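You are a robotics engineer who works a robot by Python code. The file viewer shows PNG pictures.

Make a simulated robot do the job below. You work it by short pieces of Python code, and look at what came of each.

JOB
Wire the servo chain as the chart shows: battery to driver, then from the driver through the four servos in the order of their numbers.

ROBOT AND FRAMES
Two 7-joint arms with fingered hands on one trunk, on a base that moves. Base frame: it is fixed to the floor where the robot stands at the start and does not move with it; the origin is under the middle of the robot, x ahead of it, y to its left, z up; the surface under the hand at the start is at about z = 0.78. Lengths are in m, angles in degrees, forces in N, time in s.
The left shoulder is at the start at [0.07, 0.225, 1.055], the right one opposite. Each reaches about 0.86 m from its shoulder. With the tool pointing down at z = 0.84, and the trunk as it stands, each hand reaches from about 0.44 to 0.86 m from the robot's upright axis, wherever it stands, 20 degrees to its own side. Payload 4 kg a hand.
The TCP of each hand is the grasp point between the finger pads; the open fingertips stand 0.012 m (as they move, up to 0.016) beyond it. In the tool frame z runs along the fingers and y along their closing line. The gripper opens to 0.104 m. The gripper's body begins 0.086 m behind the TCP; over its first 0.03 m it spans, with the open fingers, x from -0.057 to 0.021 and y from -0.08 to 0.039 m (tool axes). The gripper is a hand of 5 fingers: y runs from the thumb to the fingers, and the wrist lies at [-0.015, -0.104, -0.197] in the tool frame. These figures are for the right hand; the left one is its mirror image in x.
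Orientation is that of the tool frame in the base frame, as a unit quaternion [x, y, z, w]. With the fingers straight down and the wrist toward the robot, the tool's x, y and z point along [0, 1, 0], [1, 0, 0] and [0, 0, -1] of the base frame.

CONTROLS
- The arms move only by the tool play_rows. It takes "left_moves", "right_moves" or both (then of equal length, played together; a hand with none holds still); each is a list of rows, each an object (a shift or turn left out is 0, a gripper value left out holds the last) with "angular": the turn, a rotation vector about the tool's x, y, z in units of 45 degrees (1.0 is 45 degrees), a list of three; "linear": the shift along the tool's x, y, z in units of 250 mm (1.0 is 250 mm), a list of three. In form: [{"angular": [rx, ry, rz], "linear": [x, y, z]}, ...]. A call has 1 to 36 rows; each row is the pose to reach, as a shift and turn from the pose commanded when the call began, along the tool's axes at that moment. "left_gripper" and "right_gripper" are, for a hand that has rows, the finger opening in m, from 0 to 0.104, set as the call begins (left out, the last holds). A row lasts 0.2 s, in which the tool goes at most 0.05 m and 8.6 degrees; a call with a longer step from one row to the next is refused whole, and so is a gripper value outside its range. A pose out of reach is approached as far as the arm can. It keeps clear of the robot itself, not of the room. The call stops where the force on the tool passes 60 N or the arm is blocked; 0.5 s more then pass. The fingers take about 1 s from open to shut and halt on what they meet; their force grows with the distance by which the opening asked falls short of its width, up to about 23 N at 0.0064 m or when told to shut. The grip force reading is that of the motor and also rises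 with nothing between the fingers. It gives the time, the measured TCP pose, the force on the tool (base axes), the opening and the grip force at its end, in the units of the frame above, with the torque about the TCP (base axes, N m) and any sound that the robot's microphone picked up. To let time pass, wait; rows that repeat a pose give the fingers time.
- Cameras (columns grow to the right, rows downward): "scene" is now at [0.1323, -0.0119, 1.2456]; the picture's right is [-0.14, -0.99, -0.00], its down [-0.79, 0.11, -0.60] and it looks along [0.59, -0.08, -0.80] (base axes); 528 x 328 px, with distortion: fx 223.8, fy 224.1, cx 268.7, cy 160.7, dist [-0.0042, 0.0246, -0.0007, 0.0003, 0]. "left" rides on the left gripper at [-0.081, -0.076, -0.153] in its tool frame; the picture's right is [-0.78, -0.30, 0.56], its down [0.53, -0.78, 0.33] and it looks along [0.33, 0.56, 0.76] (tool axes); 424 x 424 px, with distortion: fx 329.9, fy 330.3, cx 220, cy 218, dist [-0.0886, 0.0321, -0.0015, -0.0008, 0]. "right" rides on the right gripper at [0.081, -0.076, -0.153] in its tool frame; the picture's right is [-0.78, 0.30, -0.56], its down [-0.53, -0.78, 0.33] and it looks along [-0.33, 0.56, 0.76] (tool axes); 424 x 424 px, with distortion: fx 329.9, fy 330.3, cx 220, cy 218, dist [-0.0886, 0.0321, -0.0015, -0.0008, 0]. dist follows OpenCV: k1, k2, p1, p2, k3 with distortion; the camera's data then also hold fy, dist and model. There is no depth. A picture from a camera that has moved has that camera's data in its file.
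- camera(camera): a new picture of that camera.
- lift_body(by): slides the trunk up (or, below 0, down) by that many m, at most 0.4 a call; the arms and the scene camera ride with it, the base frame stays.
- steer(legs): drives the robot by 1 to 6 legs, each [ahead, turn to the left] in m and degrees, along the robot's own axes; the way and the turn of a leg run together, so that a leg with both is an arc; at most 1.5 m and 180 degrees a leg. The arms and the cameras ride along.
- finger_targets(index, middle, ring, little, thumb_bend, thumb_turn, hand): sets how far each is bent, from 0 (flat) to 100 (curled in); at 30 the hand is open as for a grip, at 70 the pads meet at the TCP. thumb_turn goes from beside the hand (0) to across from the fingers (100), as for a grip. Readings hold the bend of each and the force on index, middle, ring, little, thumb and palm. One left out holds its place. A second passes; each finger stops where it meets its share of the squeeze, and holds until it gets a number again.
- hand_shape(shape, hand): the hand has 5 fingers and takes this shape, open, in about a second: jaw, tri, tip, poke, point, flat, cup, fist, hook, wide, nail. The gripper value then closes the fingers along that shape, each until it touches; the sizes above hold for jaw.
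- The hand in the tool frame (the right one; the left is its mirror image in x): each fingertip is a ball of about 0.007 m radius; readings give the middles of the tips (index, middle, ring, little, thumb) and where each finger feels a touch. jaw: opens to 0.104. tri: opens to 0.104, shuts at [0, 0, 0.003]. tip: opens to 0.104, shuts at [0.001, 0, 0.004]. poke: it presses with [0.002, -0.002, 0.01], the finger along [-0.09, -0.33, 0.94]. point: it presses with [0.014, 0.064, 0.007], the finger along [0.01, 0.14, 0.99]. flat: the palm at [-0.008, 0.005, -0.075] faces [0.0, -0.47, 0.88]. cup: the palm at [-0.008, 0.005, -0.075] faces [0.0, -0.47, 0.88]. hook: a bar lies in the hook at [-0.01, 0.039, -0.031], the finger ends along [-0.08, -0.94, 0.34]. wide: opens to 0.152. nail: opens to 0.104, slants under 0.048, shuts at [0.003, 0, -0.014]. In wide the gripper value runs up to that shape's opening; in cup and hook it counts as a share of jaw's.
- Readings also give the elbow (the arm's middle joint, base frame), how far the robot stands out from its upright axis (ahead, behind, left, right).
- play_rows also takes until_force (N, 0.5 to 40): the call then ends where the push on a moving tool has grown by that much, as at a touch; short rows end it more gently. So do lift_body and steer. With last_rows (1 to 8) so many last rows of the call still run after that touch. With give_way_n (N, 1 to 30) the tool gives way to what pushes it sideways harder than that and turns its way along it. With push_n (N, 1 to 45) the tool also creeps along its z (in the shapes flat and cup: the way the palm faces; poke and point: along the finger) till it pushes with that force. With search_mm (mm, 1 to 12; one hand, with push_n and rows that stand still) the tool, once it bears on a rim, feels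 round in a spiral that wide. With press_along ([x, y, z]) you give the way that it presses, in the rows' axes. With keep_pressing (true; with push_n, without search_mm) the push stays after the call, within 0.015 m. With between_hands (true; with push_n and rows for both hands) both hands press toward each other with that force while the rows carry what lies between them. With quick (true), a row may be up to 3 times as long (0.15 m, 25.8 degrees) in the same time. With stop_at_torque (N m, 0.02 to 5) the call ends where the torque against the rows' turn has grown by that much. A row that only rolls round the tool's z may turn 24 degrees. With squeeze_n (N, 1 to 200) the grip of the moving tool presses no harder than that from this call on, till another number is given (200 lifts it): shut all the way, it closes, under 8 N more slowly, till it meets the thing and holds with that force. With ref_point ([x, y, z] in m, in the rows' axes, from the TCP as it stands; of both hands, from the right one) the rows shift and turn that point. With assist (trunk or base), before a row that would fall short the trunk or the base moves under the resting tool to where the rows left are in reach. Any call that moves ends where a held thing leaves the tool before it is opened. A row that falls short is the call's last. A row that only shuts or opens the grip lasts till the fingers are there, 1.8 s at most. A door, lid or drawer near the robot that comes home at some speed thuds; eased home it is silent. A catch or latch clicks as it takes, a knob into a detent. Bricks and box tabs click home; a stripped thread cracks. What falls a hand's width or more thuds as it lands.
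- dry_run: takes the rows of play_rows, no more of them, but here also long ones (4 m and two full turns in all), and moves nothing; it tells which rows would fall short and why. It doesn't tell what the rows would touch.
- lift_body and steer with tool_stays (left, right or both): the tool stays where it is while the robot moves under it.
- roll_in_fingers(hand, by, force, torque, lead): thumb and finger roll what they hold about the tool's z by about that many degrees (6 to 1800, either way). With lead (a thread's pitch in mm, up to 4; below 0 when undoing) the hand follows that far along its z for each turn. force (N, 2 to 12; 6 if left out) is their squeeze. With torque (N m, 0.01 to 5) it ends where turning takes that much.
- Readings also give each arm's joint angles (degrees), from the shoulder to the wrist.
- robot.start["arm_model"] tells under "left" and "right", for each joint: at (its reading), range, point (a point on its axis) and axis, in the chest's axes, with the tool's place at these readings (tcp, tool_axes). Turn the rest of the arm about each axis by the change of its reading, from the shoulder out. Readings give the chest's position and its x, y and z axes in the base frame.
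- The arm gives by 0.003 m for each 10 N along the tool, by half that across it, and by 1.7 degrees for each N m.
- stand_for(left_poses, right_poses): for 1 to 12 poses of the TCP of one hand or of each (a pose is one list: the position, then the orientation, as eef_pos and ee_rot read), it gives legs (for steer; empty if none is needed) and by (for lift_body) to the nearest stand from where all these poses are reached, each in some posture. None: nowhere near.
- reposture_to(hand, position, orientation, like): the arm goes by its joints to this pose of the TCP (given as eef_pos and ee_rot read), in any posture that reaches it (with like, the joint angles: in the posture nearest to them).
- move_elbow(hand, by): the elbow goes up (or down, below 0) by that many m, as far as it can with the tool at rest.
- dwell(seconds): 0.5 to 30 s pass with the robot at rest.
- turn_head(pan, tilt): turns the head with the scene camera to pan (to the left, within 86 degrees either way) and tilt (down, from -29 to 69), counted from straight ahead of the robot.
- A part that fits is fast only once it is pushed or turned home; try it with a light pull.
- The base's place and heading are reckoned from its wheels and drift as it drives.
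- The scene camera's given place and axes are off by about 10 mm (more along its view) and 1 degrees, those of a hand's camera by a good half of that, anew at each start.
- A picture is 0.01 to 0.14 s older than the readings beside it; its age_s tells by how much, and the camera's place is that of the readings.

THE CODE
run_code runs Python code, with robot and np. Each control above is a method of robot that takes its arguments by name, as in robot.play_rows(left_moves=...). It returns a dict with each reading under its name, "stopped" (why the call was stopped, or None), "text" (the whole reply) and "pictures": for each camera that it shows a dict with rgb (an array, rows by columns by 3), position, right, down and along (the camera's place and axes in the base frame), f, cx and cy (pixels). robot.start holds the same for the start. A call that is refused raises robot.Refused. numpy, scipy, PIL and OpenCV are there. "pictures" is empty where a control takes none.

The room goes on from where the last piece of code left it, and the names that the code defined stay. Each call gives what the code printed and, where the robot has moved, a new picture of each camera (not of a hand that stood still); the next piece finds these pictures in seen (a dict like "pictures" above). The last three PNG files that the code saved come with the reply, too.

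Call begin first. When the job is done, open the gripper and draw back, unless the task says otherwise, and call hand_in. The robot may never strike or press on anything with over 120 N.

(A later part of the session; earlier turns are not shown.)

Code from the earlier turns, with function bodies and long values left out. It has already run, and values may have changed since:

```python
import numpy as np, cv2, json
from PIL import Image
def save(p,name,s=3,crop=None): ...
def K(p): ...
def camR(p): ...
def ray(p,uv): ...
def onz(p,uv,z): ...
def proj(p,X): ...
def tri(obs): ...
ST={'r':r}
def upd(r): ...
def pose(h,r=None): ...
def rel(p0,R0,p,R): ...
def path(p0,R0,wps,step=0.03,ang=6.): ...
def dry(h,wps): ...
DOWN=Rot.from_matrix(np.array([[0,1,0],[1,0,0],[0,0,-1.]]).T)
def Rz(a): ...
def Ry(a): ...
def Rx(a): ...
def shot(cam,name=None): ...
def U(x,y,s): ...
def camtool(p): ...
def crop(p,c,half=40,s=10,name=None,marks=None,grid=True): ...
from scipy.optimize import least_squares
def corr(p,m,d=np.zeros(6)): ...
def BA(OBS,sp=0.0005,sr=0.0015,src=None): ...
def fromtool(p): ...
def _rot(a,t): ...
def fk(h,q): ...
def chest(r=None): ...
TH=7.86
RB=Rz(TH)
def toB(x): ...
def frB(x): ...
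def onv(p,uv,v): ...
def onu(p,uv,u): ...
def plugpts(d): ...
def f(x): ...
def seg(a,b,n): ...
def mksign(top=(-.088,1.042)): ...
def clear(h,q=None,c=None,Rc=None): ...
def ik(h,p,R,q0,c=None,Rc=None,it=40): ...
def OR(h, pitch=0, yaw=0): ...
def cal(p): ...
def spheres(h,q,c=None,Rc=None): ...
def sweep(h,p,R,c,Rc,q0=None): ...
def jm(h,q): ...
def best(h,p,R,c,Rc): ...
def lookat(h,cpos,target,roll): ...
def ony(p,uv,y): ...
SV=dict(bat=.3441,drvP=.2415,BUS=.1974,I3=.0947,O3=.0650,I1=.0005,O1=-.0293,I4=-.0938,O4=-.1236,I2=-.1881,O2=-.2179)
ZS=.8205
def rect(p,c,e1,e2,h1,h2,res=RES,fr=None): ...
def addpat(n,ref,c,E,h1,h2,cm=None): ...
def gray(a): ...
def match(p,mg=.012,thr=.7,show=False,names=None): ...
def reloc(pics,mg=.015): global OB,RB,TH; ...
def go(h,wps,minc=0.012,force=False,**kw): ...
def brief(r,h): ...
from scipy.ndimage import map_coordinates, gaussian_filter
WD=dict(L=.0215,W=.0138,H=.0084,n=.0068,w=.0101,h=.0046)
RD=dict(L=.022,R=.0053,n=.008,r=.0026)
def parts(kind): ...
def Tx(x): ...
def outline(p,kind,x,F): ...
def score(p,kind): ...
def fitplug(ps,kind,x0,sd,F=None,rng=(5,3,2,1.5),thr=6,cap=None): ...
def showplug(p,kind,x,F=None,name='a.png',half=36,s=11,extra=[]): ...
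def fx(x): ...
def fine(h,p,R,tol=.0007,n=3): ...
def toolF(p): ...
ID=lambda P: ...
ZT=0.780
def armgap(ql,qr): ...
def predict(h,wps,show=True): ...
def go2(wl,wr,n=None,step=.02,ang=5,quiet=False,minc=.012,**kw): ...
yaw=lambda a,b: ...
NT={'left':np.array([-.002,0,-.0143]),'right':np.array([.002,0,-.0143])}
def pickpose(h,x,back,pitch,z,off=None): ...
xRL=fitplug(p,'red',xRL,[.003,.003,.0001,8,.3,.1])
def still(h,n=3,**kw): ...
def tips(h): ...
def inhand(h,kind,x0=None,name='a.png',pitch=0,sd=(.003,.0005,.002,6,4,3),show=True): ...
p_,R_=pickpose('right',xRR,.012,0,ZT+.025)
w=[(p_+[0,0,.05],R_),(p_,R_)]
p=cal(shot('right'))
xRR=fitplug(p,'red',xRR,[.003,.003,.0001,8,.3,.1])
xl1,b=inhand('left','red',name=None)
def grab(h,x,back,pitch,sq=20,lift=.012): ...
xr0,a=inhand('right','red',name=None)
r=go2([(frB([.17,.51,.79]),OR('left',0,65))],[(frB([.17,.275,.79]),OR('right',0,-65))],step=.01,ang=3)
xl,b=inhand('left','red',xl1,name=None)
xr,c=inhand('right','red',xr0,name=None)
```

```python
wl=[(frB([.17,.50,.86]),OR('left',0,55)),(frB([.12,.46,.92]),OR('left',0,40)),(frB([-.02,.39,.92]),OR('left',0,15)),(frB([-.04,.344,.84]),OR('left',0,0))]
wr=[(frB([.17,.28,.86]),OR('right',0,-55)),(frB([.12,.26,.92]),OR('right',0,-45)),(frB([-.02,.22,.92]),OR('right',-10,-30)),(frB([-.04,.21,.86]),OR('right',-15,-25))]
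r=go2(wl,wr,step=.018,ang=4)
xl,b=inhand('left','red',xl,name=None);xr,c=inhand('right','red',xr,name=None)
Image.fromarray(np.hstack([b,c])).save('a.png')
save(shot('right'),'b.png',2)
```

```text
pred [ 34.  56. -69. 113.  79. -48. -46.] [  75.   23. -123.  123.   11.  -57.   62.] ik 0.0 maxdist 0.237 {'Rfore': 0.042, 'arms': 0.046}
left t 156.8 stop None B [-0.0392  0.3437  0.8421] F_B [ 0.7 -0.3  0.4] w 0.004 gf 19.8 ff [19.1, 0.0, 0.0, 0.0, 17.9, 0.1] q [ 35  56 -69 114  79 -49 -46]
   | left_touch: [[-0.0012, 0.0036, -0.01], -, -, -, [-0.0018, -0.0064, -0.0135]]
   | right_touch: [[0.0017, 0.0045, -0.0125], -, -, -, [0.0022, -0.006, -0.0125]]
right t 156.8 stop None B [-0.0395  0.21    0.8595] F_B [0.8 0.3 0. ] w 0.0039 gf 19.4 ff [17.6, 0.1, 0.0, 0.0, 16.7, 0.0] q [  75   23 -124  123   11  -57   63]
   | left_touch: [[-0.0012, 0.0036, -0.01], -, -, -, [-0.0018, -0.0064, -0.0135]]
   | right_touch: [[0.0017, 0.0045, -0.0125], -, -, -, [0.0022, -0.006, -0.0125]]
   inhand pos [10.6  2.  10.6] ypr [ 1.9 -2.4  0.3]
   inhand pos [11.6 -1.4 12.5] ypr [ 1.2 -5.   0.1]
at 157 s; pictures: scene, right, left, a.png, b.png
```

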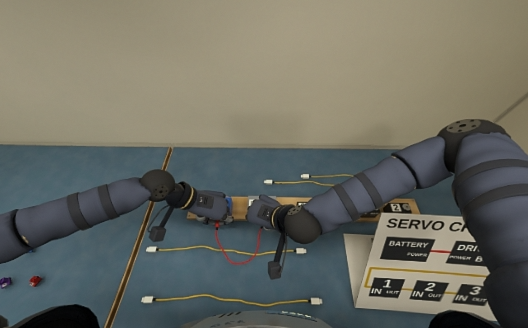

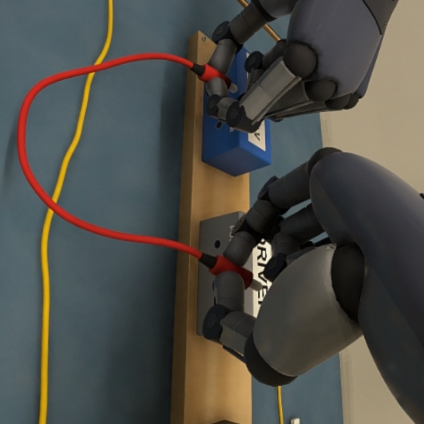

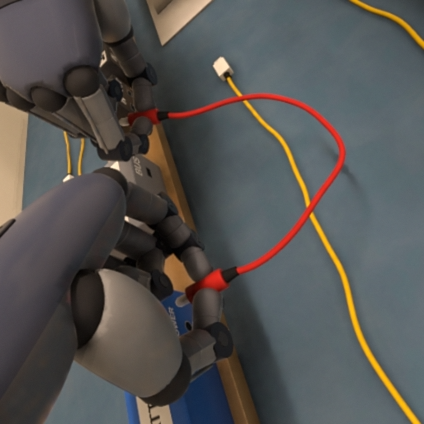

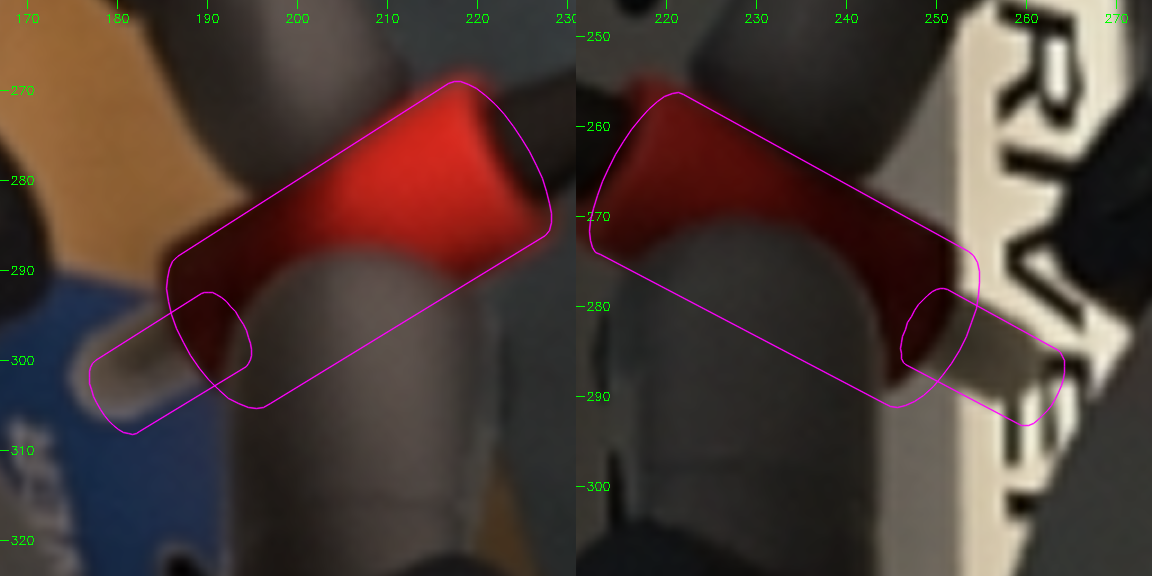

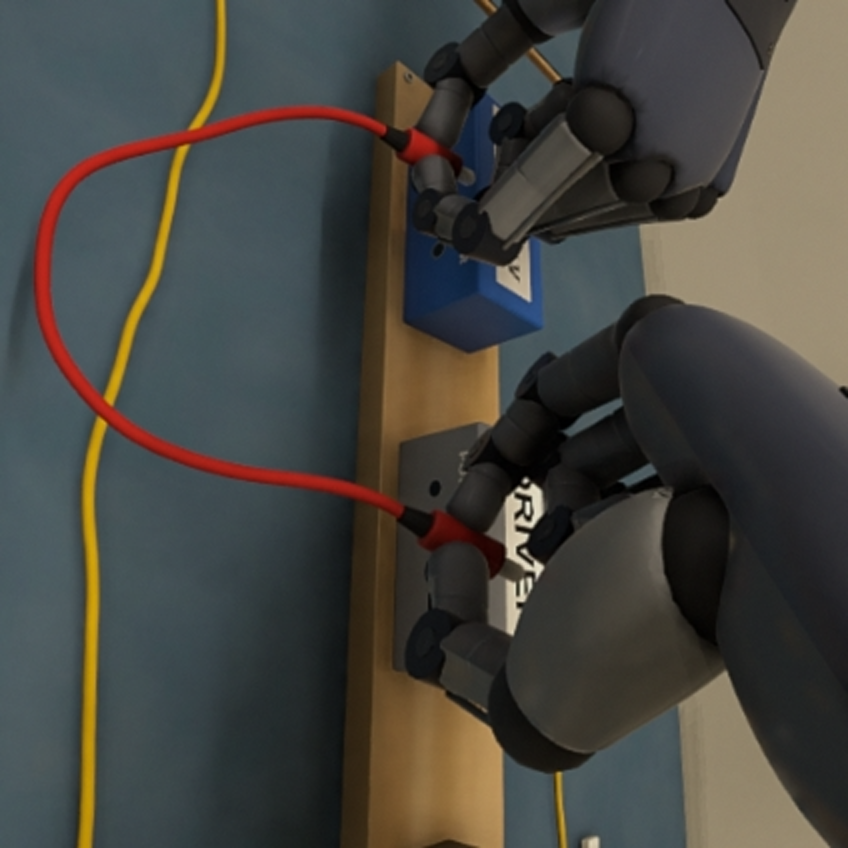

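```python
def score(p,kind):
    a=gaussian_filter(p['rgb'].astype(float),(.5,.5,0))
    if kind=='red': return 250*(a[...,0]+3)/(a.sum(2)+9)
    return np.minimum(a[...,0],a[...,2]*1.35)
def locate(p,thr=.8,mg=.004,show=True,extra=[]):
    q=cal(p);m=match(q,mg=mg,thr=thr,show=show)+list(extra)
    if not m: return q
    def f(d): return np.r_[(proj(corr(q,np.zeros(6),d),frB([a[1] for a in m]))-np.array([a[2] for a in m])).ravel()/.5,d[:3]/.0012,d[3:]/.003]
    d=least_squares(f,np.zeros(6),x_scale=1e-3,loss='soft_l1').x
    return corr(q,np.zeros(6),d)
def sockline(n):
    if n in('bat','drvP'):
        t=np.linspace(0,2*np.pi,30);return np.c_[0*t,SV[n]+.0033*np.cos(t),ZS-.0005+.0033*np.sin(t)]
    return np.array([[0,SV[n]+a*.0063,ZS+b*.0036] for a,b in((1,1),(1,-1),(-1,-1),(-1,1),(1,1))])
def hand2B(h,xh):
    tp,tR=pose(h);Rh=Rz(90 if h=='right' else -90)*DOWN;R=RB.inv()*tR*Rh.inv();t,Rp=Tx(xh)
    return np.r_[toB(tp)+R.apply(t),(R*Rp).as_euler('ZYX',degrees=True)]
def nose(kind,x): t,R=Tx(x);return t+R.apply([(RD if kind=='red' else WD)['n'],0,0])
xp=hand2B('left',xl);print(fx(xp))
tp,tR=pose('left')
r=go('left',[(frB([-.03,.342,.815]),OR('left',0,0)),(frB([-.0245,.342,.809]),OR('left',0,0))],step=.006)
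A=locate(shot('left'));B=locate(shot('right'))
xp=hand2B('left',xl);print('prior',fx(xp))
x=fitplug([A,B],'red',xp,[.003,.003,.003,6,6,.1],rng=(6,4,2,1.5));print(fx(x),nose('red',x)*1000)
Image.fromarray(np.hstack([showplug(p,'red',x,name=None,half=hf,s=s_,extra=[proj(p,frB(sockline('bat')))]) for p,hf,s_ in((A,40,9),(B,24,15))])).save('a.png')
```

```text
pos [-28.6 345.8 852.8] ypr [ 1.9 -2.5  0.2]
left t 158.7 stop None B [-0.0258  0.3402  0.8109] F_B [-2.3  0.4  4.7] w 0.004 gf 20.4 ff [19.1, 0.0, 7.0, 0.1, 17.9, 0.0] q [ 34  52 -70 107  80 -47 -50]
   | left_touch: [[-0.0012, 0.0025, -0.0103], -, [0.0287, 0.0118, -0.0339], -, [-0.0019, -0.0074, -0.0129]]
   | right_touch: [[0.0023, 0.0034, -0.0116], -, -, -, [0.0027, -0.0061, -0.0127]]
   err [-1.0844 -1.9604  1.9067] 0.18
drvR:0.94(-3.0,-1.0) 

prior pos [-15.2 342.2 821.6] ypr [ 1.8 -2.5  0.2]
pos [-20.4 342.9 825.9] ypr [1.4 1.1 0.2] [-11.6825 343.1497 825.7747]
at 159 s; pictures: scene, left, a.png
```

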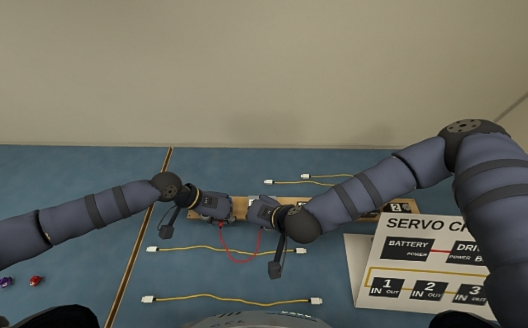

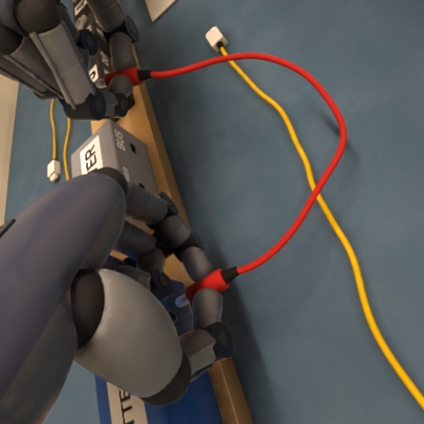

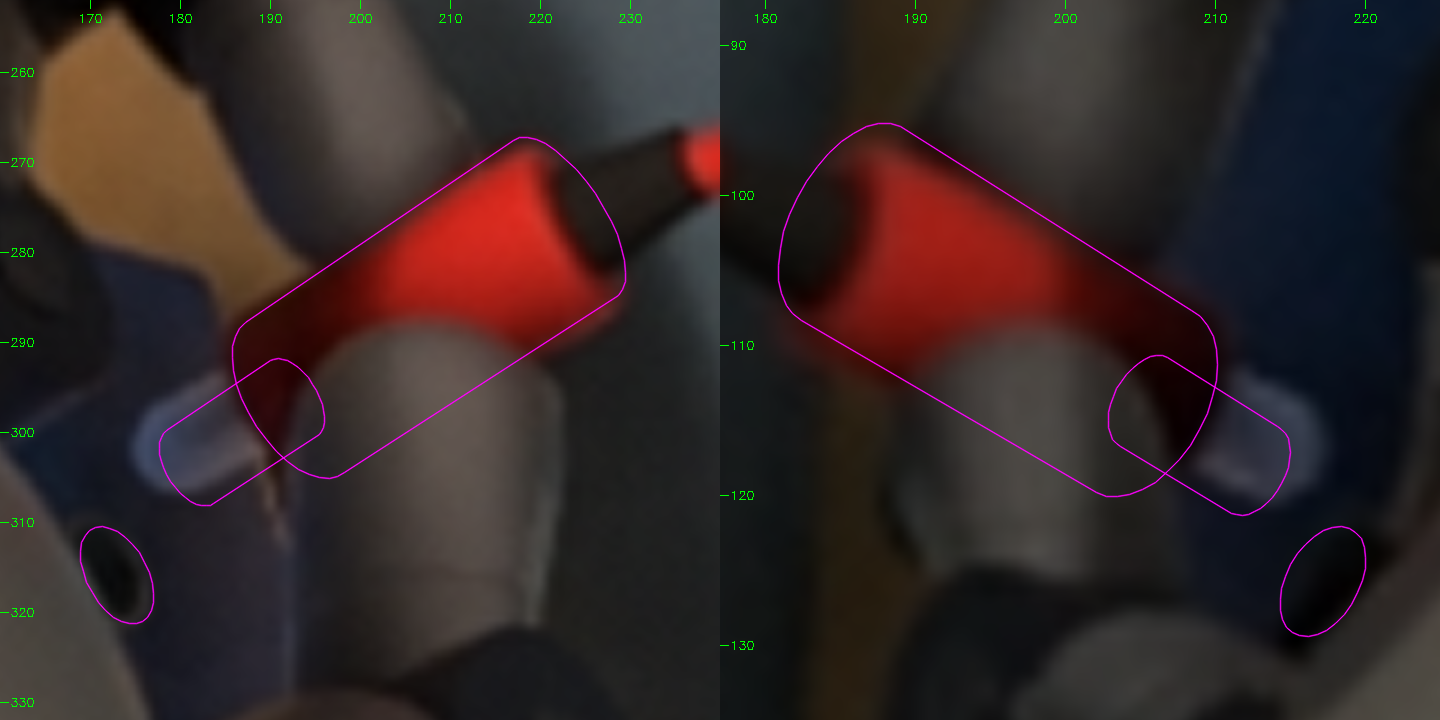

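```python
r=go('left',[(frB([-.03,.344,.825]),OR('left',0,0)),(frB([-.06,.344,.835]),OR('left',0,0))],step=.008)
print(r['left_fingertips'],r['right_fingertips'],r['left_bend'])
A=cal(shot('left'));B=cal(shot('right'))
def ont(p,h,uv,ax,val):
    tp,tR=pose(h);o=tR.inv().apply(p['position']-tp);d=tR.inv().apply(ray(p,uv));return o+d*(val-o[ax])/d[ax]
crop(B,(240,75),75,7,'a.png');crop(A,(165,260),60,8,'b.png');
```

```text
left t 160.2 stop None B [-0.0589  0.3442  0.8342] F_B [-0.2  0.1 -0.5] w 0.004 gf 20.0 ff [19.0, 0.1, 0.1, 0.1, 17.9, 0.0] q [ 33  57 -71 116  76 -46 -44]
   | left_touch: [[-0.0016, 0.003, -0.0103], -, -, -, [-0.002, -0.0069, -0.0128]]
   | right_touch: [[0.0028, 0.0027, -0.0121], -, -, -, [0.0034, -0.0056, -0.0129]]
   err [ 1.043   0.3652 -0.7933] 0.42
[[-0.004, 0.0077, -0.0138], [0.0077, -0.0024, -0.0577], [0.0249, -0.0046, -0.0658], [0.037, -0.0063, -0.0706], [-0.0036, -0.0113, -0.0146]] [[0.0055, 0.0072, -0.014], [-0.0091, -0.0017, -0.0589], [-0.0246, -0.0037, -0.0648], [-0.0363, -0.0062, -0.0698], [0.003, -0.0102, -0.0154]] [75.0, 100.0, 100.0, 100.0, 50.0, 100.0]
at 161 s; pictures: scene, left, a.png, b.png
```

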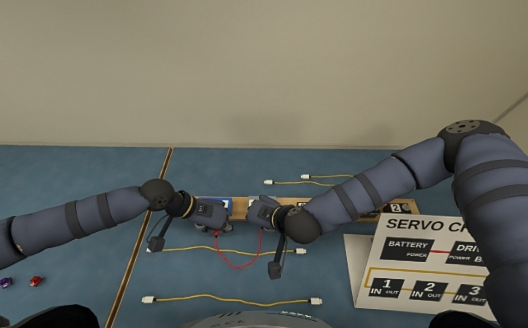

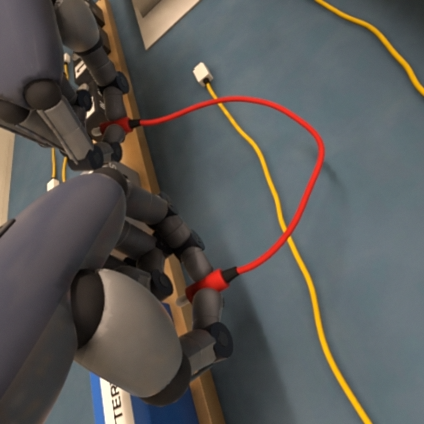

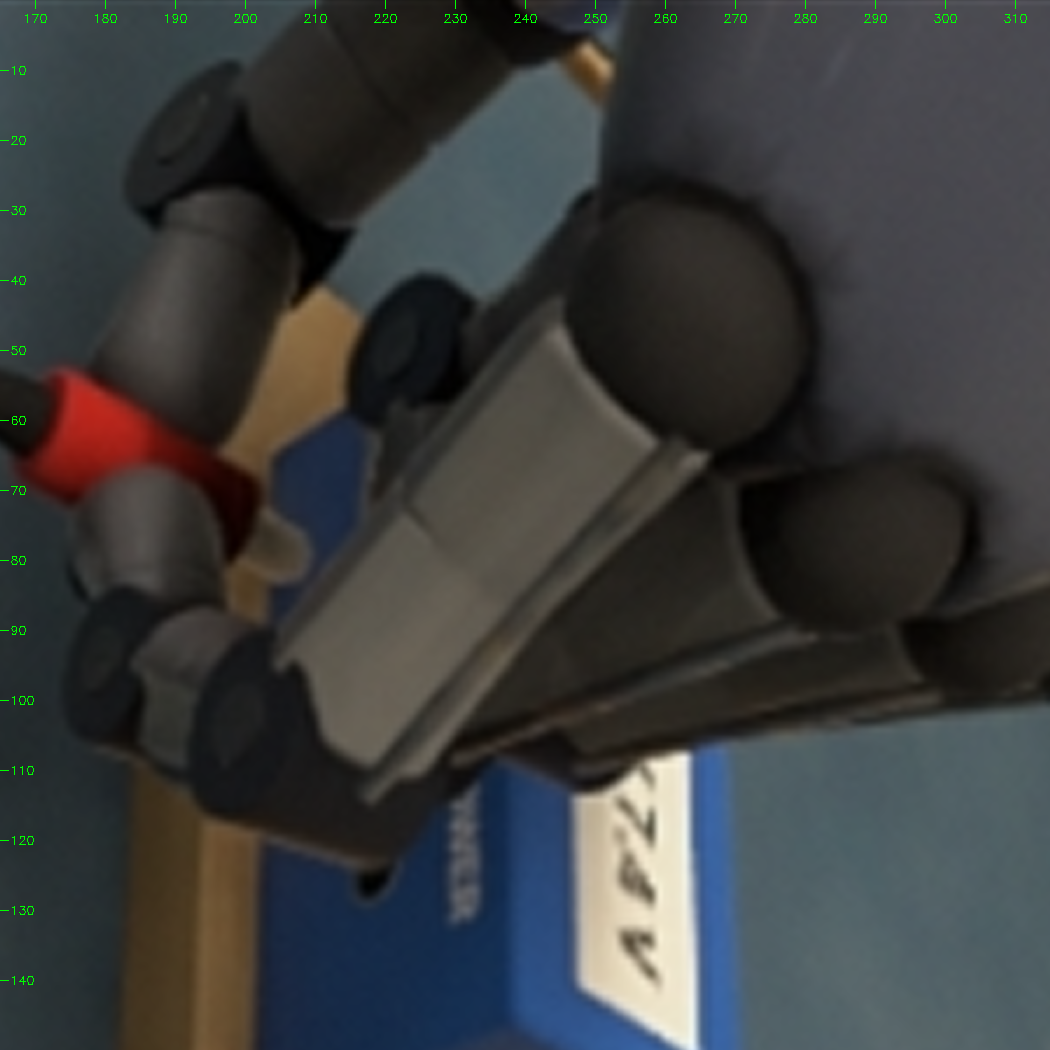

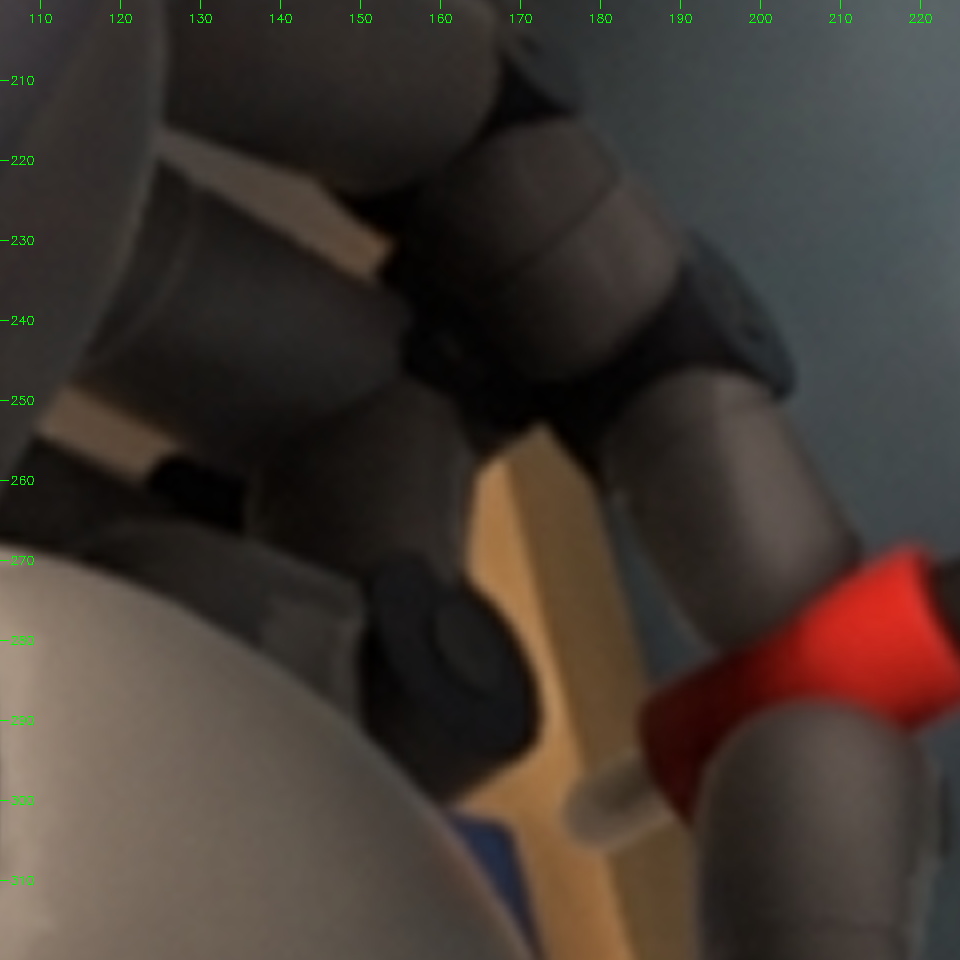

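```python
tp,tR=pose('left')
for n,a,b in (('midDIP',(164,281),(221,50)),('nose',(179,301.5),(206,80)),('idxDIP',(199,238),(178,93)),('rear',(223,278),(172,62))):
    X_,e=tri([(A,a),(B,b)]);print(n,tR.inv().apply(X_-tp),e)
```

```text
midDIP [ 0.0012 -0.0038 -0.0413] [array([ 1. , -0.1]), array([0.7, 0.1])]
nose [ 0.0149 -0.0034 -0.0149] [array([ 0.9, -0.1]), array([0.7, 0.2])]
idxDIP [-0.0102  0.0227 -0.0165] [array([ 1.3, -0.2]), array([1.1, 0.3])]
rear [-0.0129 -0.0029 -0.0109] [array([ 0.7, -0.1]), array([0.5, 0.2])]
at 161 s; pictures: none, as the robot has not moved
```

```python
def tooldir(h,dB): return pose(h)[1].inv().apply(RB.apply(dB)).tolist()
def tcp_for(h,ballB,R): return frB(ballB)-R.apply(NT[h])
PI=-22
R_=OR('left',PI,0)
r=go2([(tcp_for('left',[-.05,.35,ZT+.03],R_),R_)],[(frB([-.045,.20,.85]),OR('right',-15,-20))],step=.01,ang=4,quiet=True)
r=go('left',[(tcp_for('left',[-.05,.35,ZT+.015],R_),R_)],step=.005)
r=still('left',8,push_n=3,press_along=tooldir('left',[0,0,-1]),grip=0.,squeeze_n=7);brief(r,'left');tips('left')
A=cal(shot('left'));B=cal(shot('right'))
x0=hand2B('left',[.011,.002,.0105,0,22,0]);print(fx(x0))
x=fitplug([A,B],'red',x0,[.003,.003,.003,6,10,.1],rng=(6,4,2,1.5));print(fx(x))
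Image.fromarray(np.hstack([showplug(p,'red',x,name=None,half=hf,s=s_) for p,hf,s_ in((A,40,9),(B,24,15))])).save('a.png')
```

```text
pred [ 20.  59. -69. 117.  43. -28. -38.] [  75.   25. -126.  123.    8.  -51.   60.] ik 0.0 maxdist 0.159 {'Rfore': 0.033, 'arms': 0.05}
left t 163.5 stop None B [-0.0442  0.3498  0.7817] F_B [0.6 0.2 0.7] w 0.004 gf 20.0 ff [19.6, 0.0, 0.0, 0.0, 18.4, 0.0] q [ 19  57 -69 115  43 -27 -40]
   | left_touch: [[-0.0013, 0.0029, -0.0102], -, -, -, [-0.0019, -0.0066, -0.0125]]
   | right_touch: [[0.0045, 0.0037, -0.012], -, -, -, [0.0032, -0.0065, -0.0121]]
   err [-1.3503 -0.4017 -0.7838] 0.2
left t 165.4 stop None B [-0.0441  0.3495  0.7778] F_B [ 1.4 -0.2  2.6] w 0.0052 gf 7.3 ff [8.0, 0.0, 0.0, 0.0, 8.0, 0.1] q [ 19  57 -70 114  43 -26 -40]
   | left_mean force: [0.81, 0.17, 1.34]
   | left_touch: [[-0.0016, 0.0025, -0.0105], -, -, -, [-0.002, -0.0076, -0.0134]]
   | right_mean force: [0.18, 0.04, 0.02]
   | right_touch: [[0.0036, 0.0039, -0.0116], -, -, -, [0.0029, -0.0059, -0.0129]]
   tips [-0.004, 0.0077, -0.0138] [-0.001, -0.0124, -0.0157] bend [75.0, 100.0, 100.0, 100.0, 50.0, 100.0]
pos [-37.9 351.4 791.7] ypr [ 0.  -0.1  0.3]
pos [-42.2 352.6 793. ] ypr [-9.1 -7.2  0.3]
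at 165 s; pictures: scene, right, left, a.png
```

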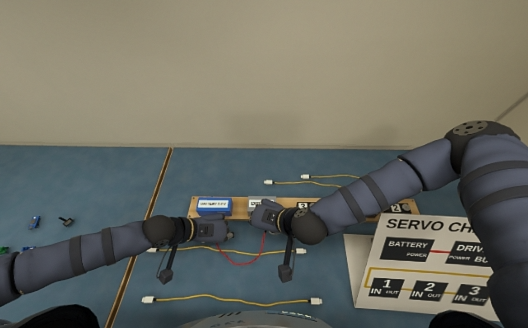

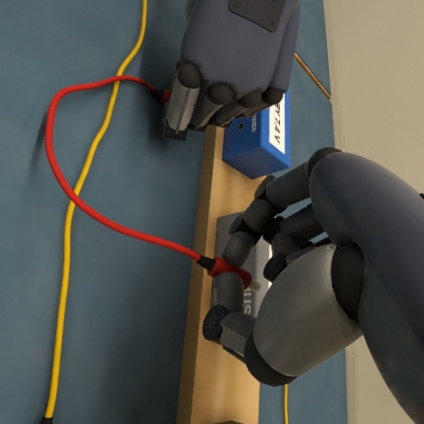

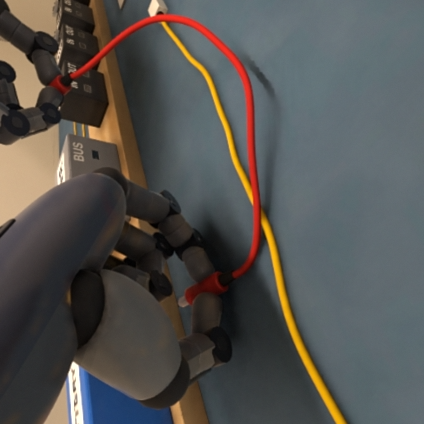

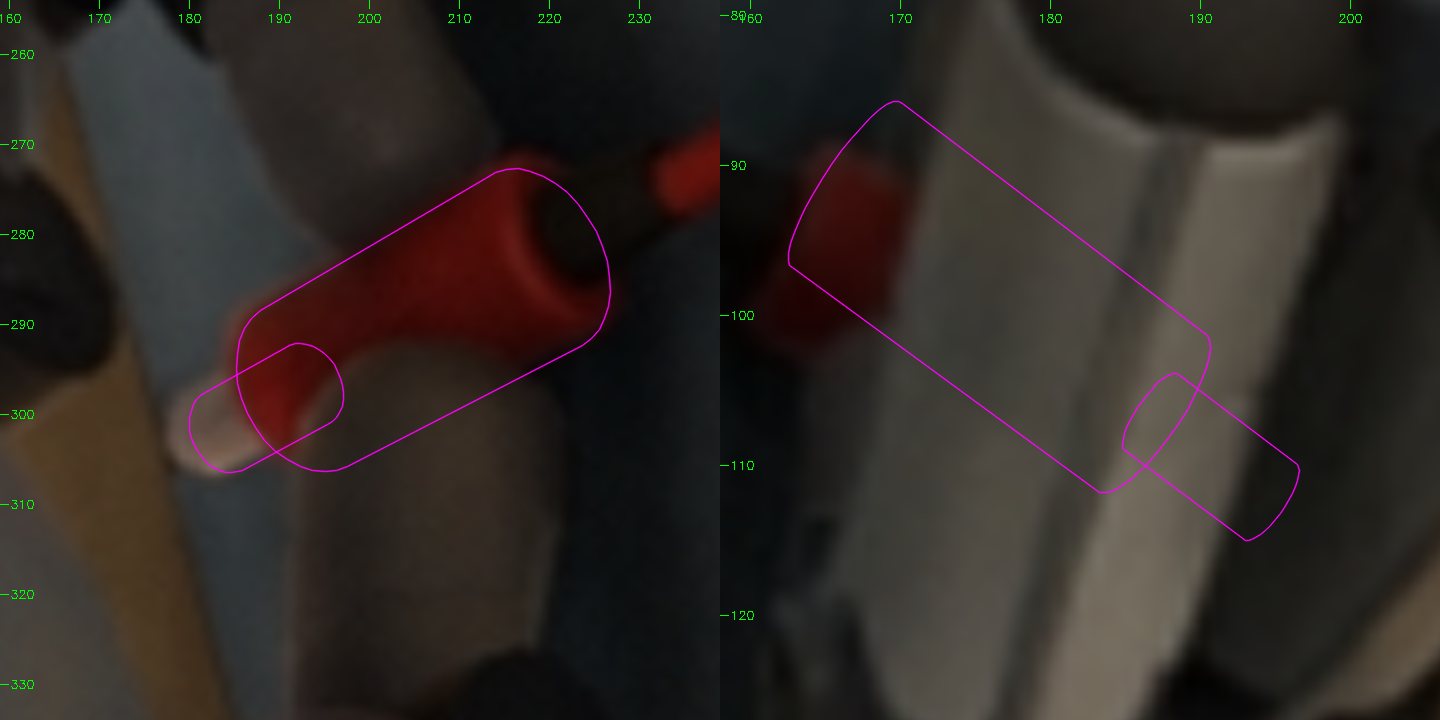

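```python
r=still('left',12,push_n=5,press_along=tooldir('left',[0,0,-1]));brief(r,'left');tips('left')
r=still('left',4,grip=0.,squeeze_n=20);brief(r,'left')
a=crop(shot('left'),(205,285),36,9)
R_=OR('left',PI,0)
r=go2([(tcp_for('left',[-.045,.345,.82],R_),R_),(tcp_for('left',[-.032,.343,.823],R_),R_)],[(frB([-.04,.20,.85]),OR('right',-20,-15))]*2,step=.01,ang=4)
A=locate(shot('left'));B=locate(shot('right'))
x0=hand2B('left',[.011,.002,.0085,0,22,0]);print(fx(x0))
x=fitplug([A,B],'red',x0,[.003,.003,.003,6,10,.1],rng=(6,4,2,1.5));print(fx(x))
Image.fromarray(np.hstack([a]+[showplug(p,'red',x,name=None,half=hf,s=s_,extra=[proj(p,frB(sockline('bat')))]) for p,hf,s_ in((A,36,9),(B,27,12))])).save('a.png')
```

```text
left t 167.9 stop None B [-0.0434  0.349   0.7758] F_B [2.3 0.4 4.6] w 0.0056 gf 7.1 ff [7.0, 0.0, 0.0, 0.0, 8.6, 0.1] q [ 19  57 -70 114  43 -26 -40]
   | left_mean force: [1.97, 1.14, 4.14]
   | left_touch: [[-0.0029, 0.0028, -0.0128], -, -, -, [-0.0019, -0.0082, -0.0128]]
   | right_mean force: [-0.05, 0.12, -0.07]
   | right_touch: [[0.0033, 0.0023, -0.0097], -, -, -, [0.0033, -0.0064, -0.011]]
   tips [-0.0035, 0.0076, -0.0147] [-0.0023, -0.013, -0.0149] bend [76.0, 100.0, 100.0, 100.0, 50.0, 100.0]
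left t 168.8 stop None B [-0.0436  0.3491  0.7759] F_B [2.5 1.8 6.3] w 0.0051 gf 20.0 ff [17.2, 0.0, 0.1, 0.0, 19.2, 0.0] q [ 19  57 -70 114  43 -26 -40]
   | left_mean force: [2.14, 2.13, 4.83]
   | left_touch: [[-0.0016, 0.0034, -0.0127], -, -, -, [-0.0031, -0.0068, -0.0141]]
   | right_mean force: [-0.23, -0.1, -0.19]
   | right_touch: [[0.0033, 0.0032, -0.0099], -, -, -, [0.0025, -0.0063, -0.0112]]
pred [ 23.  57. -68. 117.  46. -31. -40.] [  76.   24. -128.  123.    4.  -52.   57.] ik 0.0001 maxdist 0.165 {'Rfore': 0.031, 'arms': 0.059}
left t 170.5 stop None B [-0.0255  0.3426  0.8091] F_B [ 0.8 -0.   0.8] w 0.0043 gf 19.9 ff [17.4, 0.0, 0.1, 0.0, 16.8, 0.1] q [ 23  58 -69 117  47 -31 -40]
   | left_touch: [[-0.0029, 0.0044, -0.0116], -, -, -, [-0.0032, -0.0066, -0.0128]]
   | right_touch: [[0.0028, 0.0031, -0.0113], -, -, -, [0.004, -0.0058, -0.0111]]
right t 170.5 stop None B [-0.0398  0.1993  0.8492] F_B [-0.1  0.4 -0.2] w 0.0029 gf 19.9 ff [15.5, 0.0, 0.0, 0.1, 15.7, 0.1] q [  76   24 -128  123    4  -52   58]
   | left_touch: [[-0.0029, 0.0044, -0.0116], -, -, -, [-0.0032, -0.0066, -0.0128]]
   | right_touch: [[0.0028, 0.0031, -0.0113], -, -, -, [0.004, -0.0058, -0.0111]]


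pos [-18.5 344.6 821.1] ypr [ 0.   0.  -0.2]
pos [-21.6 346.3 823.6] ypr [ -0.3 -13.4  -0.2]
at 170 s; pictures: scene, right, left, a.png
```

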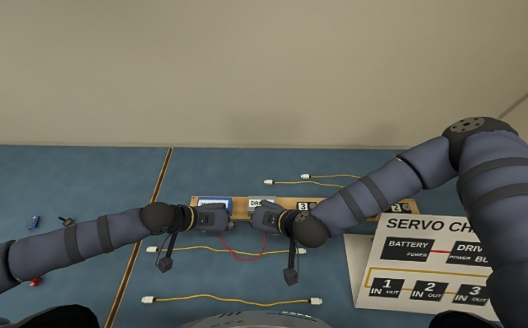

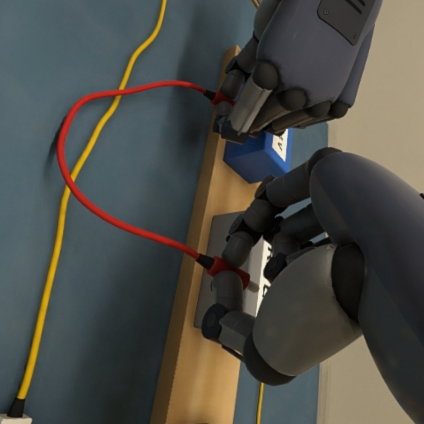

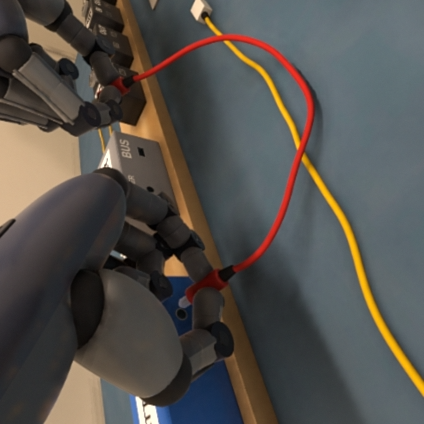

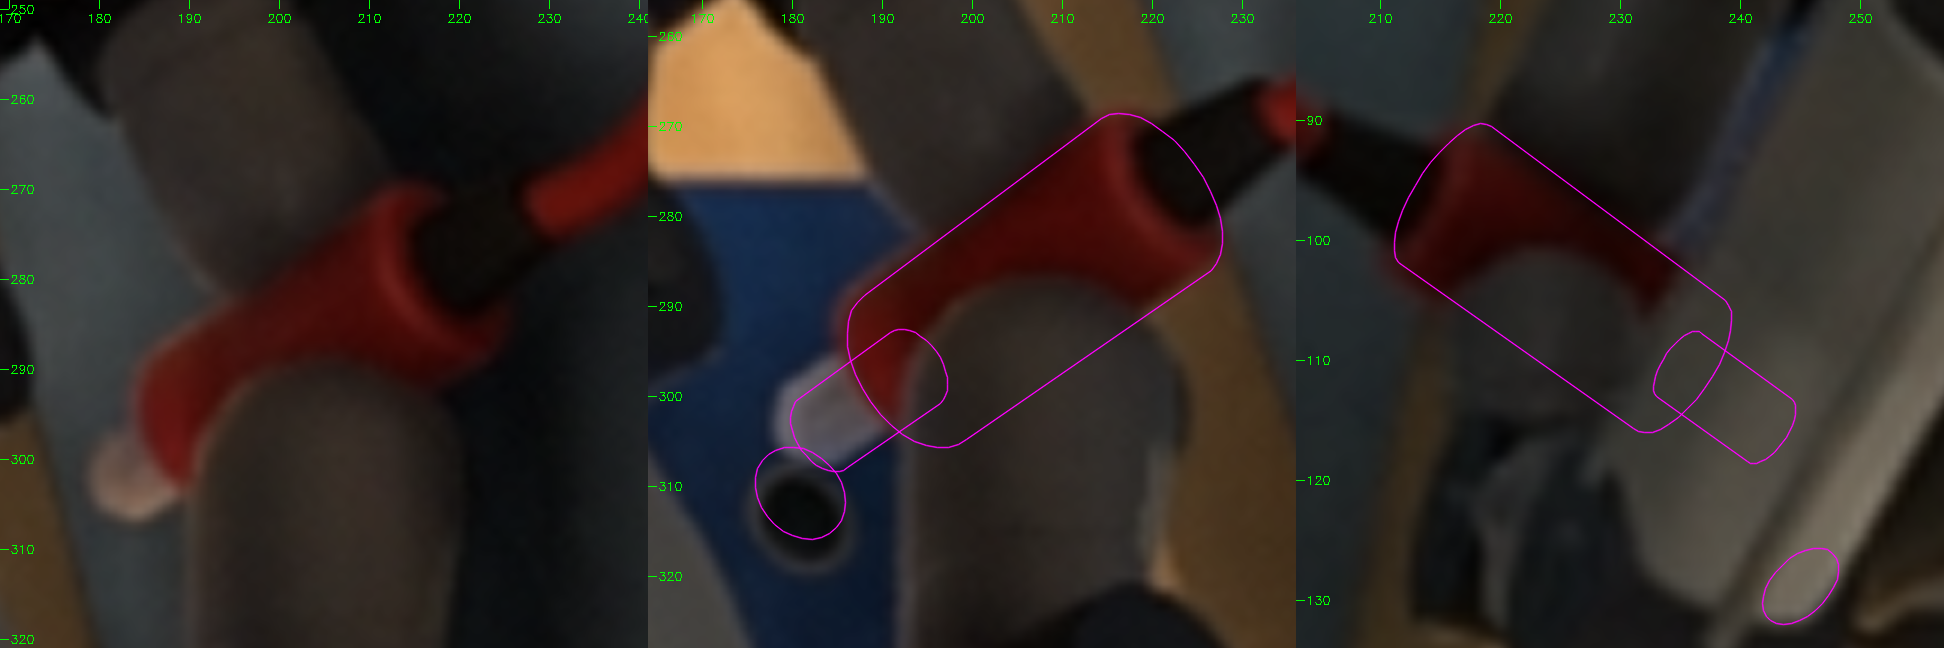

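```python
R_=OR('left',-13,0)
r=go2([(tcp_for('left',[-.028,.341,.8225],R_),R_)],[(frB([-.045,.205,.84]),OR('right',-25,-25))],step=.01,ang=4)
def two(sock,kind='red',h='left',x=None,hf=(30,20)):
    o='right' if h=='left' else 'left'
    A=locate(shot(h));B=locate(shot(o));c=frB([-.008,SV[sock],ZS])
    ims=[]
    for p,f_ in ((A,hf[0]),(B,hf[1])):
        mk=[proj(p,frB(sockline(sock)))]
        ims.append(crop(p,proj(p,c)[0],f_,420//f_,marks=mk))
    Image.fromarray(np.hstack(ims)).save('a.png');return A,B
A,B=two('bat',hf=(42,30))
```

```text
pred [ 30.  56. -72. 113.  62. -37. -45.] [  69.   19. -126.  122.    0.  -69.   62.] ik 0.0 maxdist 0.15 {'Rfore': 0.02, 'arms': 0.049}
left t 171.6 stop None B [-0.0227  0.3416  0.8095] F_B [ 0.6 -0.4 -0.1] w 0.0043 gf 19.6 ff [17.4, 0.1, 0.0, 0.1, 17.0, 0.1] q [ 30  56 -71 114  62 -36 -45]
   | left_touch: [[-0.003, 0.0041, -0.0122], -, -, -, [-0.0028, -0.0064, -0.0125]]
   | right_touch: [[0.0031, 0.0031, -0.0113], -, -, -, [0.0038, -0.0059, -0.0116]]
right t 171.6 stop None B [-0.0449  0.2051  0.8398] F_B [-0.5  0.6  1. ] w 0.0029 gf 20.1 ff [15.6, 0.1, 0.0, 0.0, 15.7, 0.0] q [  69   20 -126  122    0  -69   62]
   | left_touch: [[-0.003, 0.0041, -0.0122], -, -, -, [-0.0028, -0.0064, -0.0125]]
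   | right_touch: [[0.0031, 0.0031, -0.0113], -, -, -, [0.0038, -0.0059, -0.0116]]
BUS:0.98(-3.5,0.0)
at 172 s; pictures: scene, right, left, a.png
```

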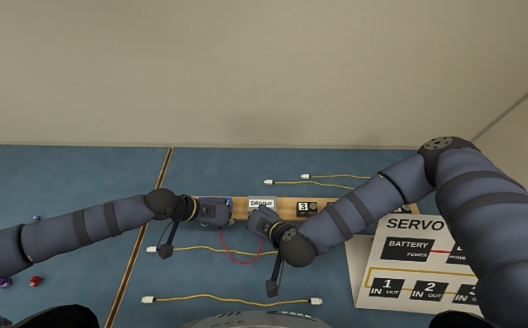

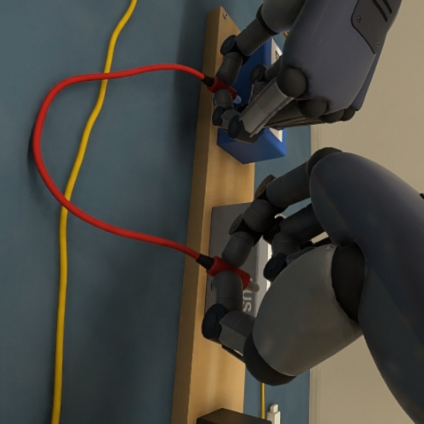

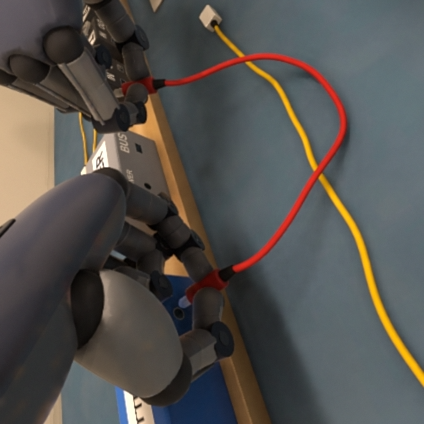

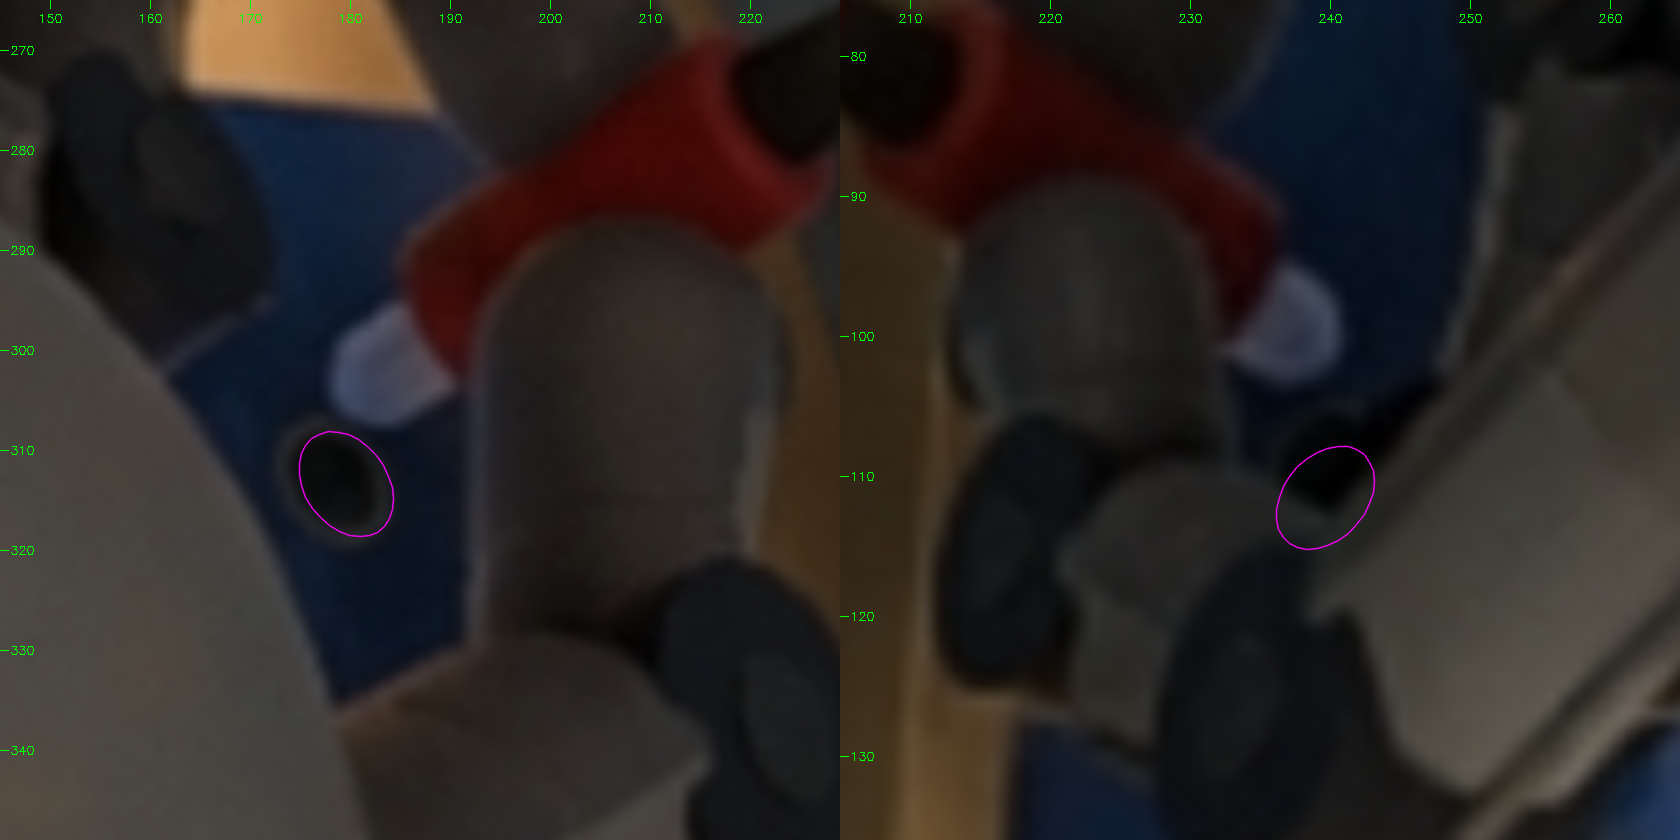

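```python
def relpt(A,B,sock,sa,sb,pts):
    c=frB([0,SV[sock],ZS]);da=np.array(sa)-proj(A,c)[0];db=np.array(sb)-proj(B,c)[0];out=[]
    for a,b in pts:
        X_,e=tri([(A,np.array(a)-da),(B,np.array(b)-db)]);d=(toB(X_)-toB(c))*1000;print(d.round(1),e);out.append(d)
    return out
n_,r_=relpt(A,B,'bat',(178,313),(239.5,110),[((182,302.5),(237.5,99.3)),((222.3,277.5),(210,84))])
d=n_-r_;print(np.linalg.norm(d),np.degrees(np.arctan2(d[1],d[0])),np.degrees(np.arctan2(d[2],d[0])))
```

```text
[-13.2   0.3   6.2] [array([ 0.6, -0.1]), array([0.4, 0.1])]
[-39.8  -0.5  -1.2] [array([ 0.6, -0.1]), array([0.4, 0.2])]
27.69678837438754 1.6964377519255804 15.510144425956538
at 172 s; pictures: none, as the robot has not moved
```

```python
def OC(h,yaw=0,pitch=0): return Rz(TH+yaw)*Ry(pitch)*Rz(-90 if h=='right' else 90)*DOWN   # nose toward the index side
def flip(q): 
    q=np.array(q,float).copy();q[4]=(q[4]+360)%360-180;q[5]*=-1;q[6]=(q[6]+360)%360-180;return q
def sols(h,p,R,c,Rc):
    out=[]
    for q0 in ([60,35,-90,90,0,-60,60],[60,35,-90,90,-90,-60,150],[60,35,-90,90,90,-60,-60],[60,35,-90,90,140,-60,-140],[60,35,-90,90,0,60,0],[60,35,-90,90,100,60,-20],[60,35,-90,90,-100,60,20]):
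        q,e=ik(h,p,R,q0,c,Rc,it=150)
        if e<1e-3 and not any(np.sign(q[5])==np.sign(o[0][5]) for o in out): out.append(sweep(h,p,R,c,Rc,q))
    res=[]
    for L in out:
        sc=[]
        for q in L:
            cl=clear(h,q,c,Rc); sc.append((min(cl['fore'],cl['upper'],cl['wallR'],.07)+min(jm(h,q),25)/500,q,cl))
        s_,q,cl=max(sc,key=lambda t:t[0]);res.append((q.round().astype(int).tolist(),{k:v for k,v in cl.items() if v<.06}))
    return res
c=frB([-.396,.2,1.40]);Rc=Rz(TH).as_matrix()
for n in ('bat','BUS','I3','I1','O1','I4','I2','O2'): print('R',n,sols('right',frB([-.025,SV[n],.808]),OC('right'),c,Rc))
for n in ('drvP','BUS','I3','O3'): print('L',n,sols('left',frB([-.025,SV[n],.808]),OC('left'),c,Rc))
for y in (90,-45,-90,-135,-180): print('Rpick',y,sols('right',frB([-.11,.13,.772]),OC('right',y),c,Rc))
```

```text
R bat []
R BUS [([33, -8, -84, 55, 22, -105, 161], {}), ([43, -8, -104, 55, -135, 98, -10], {})]
R I3 [([2, -10, -29, 74, -39, -100, 121], {}), ([54, 6, -119, 74, -124, 90, -1], {})]
R I1 [([-3, -4, -18, 83, -40, -94, 110], {}), ([57, 19, -123, 83, -127, 85, -2], {'fore': 0.038})]
R O1 [([-5, -5, -12, 85, -42, -91, 105], {'fore': 0.045, 'fing': 0.057}), ([57, 24, -122, 85, -130, 85, -4], {'fore': 0.023, 'fing': 0.057})]
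R I4 [([-6, -1, -6, 88, -38, -87, 100], {'fore': -0.008, 'wrist': 0.036, 'palm': 0.016, 'fing': 0.002}), ([55, 34, -119, 88, -136, 82, -8], {'fore': -0.002, 'wrist': 0.036, 'palm': 0.016, 'fing': 0.002})]
R I2 [([28, 48, -78, 87, 23, -85, 147], {'fore': -0.029, 'wrist': 0.021, 'palm': 0.021, 'fing': 0.045}), ([56, 45, -120, 87, -139, 74, -15], {'fore': -0.006, 'wrist': 0.021, 'palm': 0.021, 'fing': 0.045})]
R O2 [([29, 51, -79, 86, 24, -81, 146], {'fore': -0.027, 'wrist': 0.021, 'palm': 0.03}), ([55, 49, -119, 86, -141, 71, -18], {'fore': -0.008, 'wrist': 0.021, 'palm': 0.03})]
L drvP [([11, -11, -44, 63, -26, -105, 134], {}), ([50, -3, -115, 63, -125, 94, -4], {})]
L BUS [([33, -9, -84, 53, 22, -104, 161], {}), ([41, -9, -99, 53, -141, 100, -12], {})]
L I3 []
L O3 []
Rpick 90 [([11, 28, -85, 94, -26, -67, 96], {}), ([-26, 4, -30, 94, 141, 41, -131], {})]
Rpick -45 [([3, -14, -26, 63, -21, -108, 166], {}), ([49, 1, -120, 63, -99, 81, 30], {})]
Rpick -90 [([53, 9, -122, 64, -75, 62, 52], {'fore': 0.054}), ([53, 9, -122, 64, 105, -62, -129], {'fore': 0.054})]
Rpick -135 [([52, 22, -120, 75, -66, 37, 77], {'fore': 0.009, 'cam': 0.028, 'stalk': 0.051}), ([-2, -8, -6, 75, 20, -97, -129], {'fore': 0.041, 'cam': 0.028, 'stalk': 0.051})]
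Rpick -180 [([-4, 22, -38, 87, 53, -54, -73], {'fore': -0.011, 'wrist': 0.027}), ([-13, 3, -13, 87, -141, 70, 90], {'fore': 0.005, 'wrist': 0.027})]
at 172 s; pictures: none, as the robot has not moved
```

```python
wl=[(frB([-.05,.36,.815]),OR('left',-5,15)),(frB([-.055,.42,.795]),OR('left',0,62)),(frB([-.055,.42,.7765]),OR('left',0,62))]
wr=[(frB([-.055,.205,.84]),OR('right',-10,-35)),(frB([-.055,.20,.795]),OR('right',0,-62)),(frB([-.055,.20,.7765]),OR('right',0,-62))]
r=go2(wl,wr,step=.008,ang=4)
r=upd(robot.play_rows(left_moves=[{}]*5,right_moves=[{}]*5,left_gripper=.022,right_gripper=.022))
r=go2([(pose('left')[0]+[0,0,.05],None)],[(pose('right')[0]+[0,0,.05],None)],step=.01,quiet=True)
```

```text
pred [ -8.  57. -42. 119.  12. -39.  35.] [  53.   25. -114.  112.    1.  -67.   89.] ik 0.0002 maxdist 0.22 {'Rupper': -0.011, 'Rfore': -0.031, 'arms': 0.05}
Traceback (most recent call last):
  File "code46", line 4, in <module>
    r=go2(wl,wr,step=.008,ang=4)
  File "code30", line 22, in go2
    if min(mn.values())<minc or em>.002: raise RuntimeError('guard')
                                         ^^^^^^^^^^^^^^^^^^^^^^^^^^^
RuntimeError: guard
at 172 s; pictures: none, as the robot has not moved
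```

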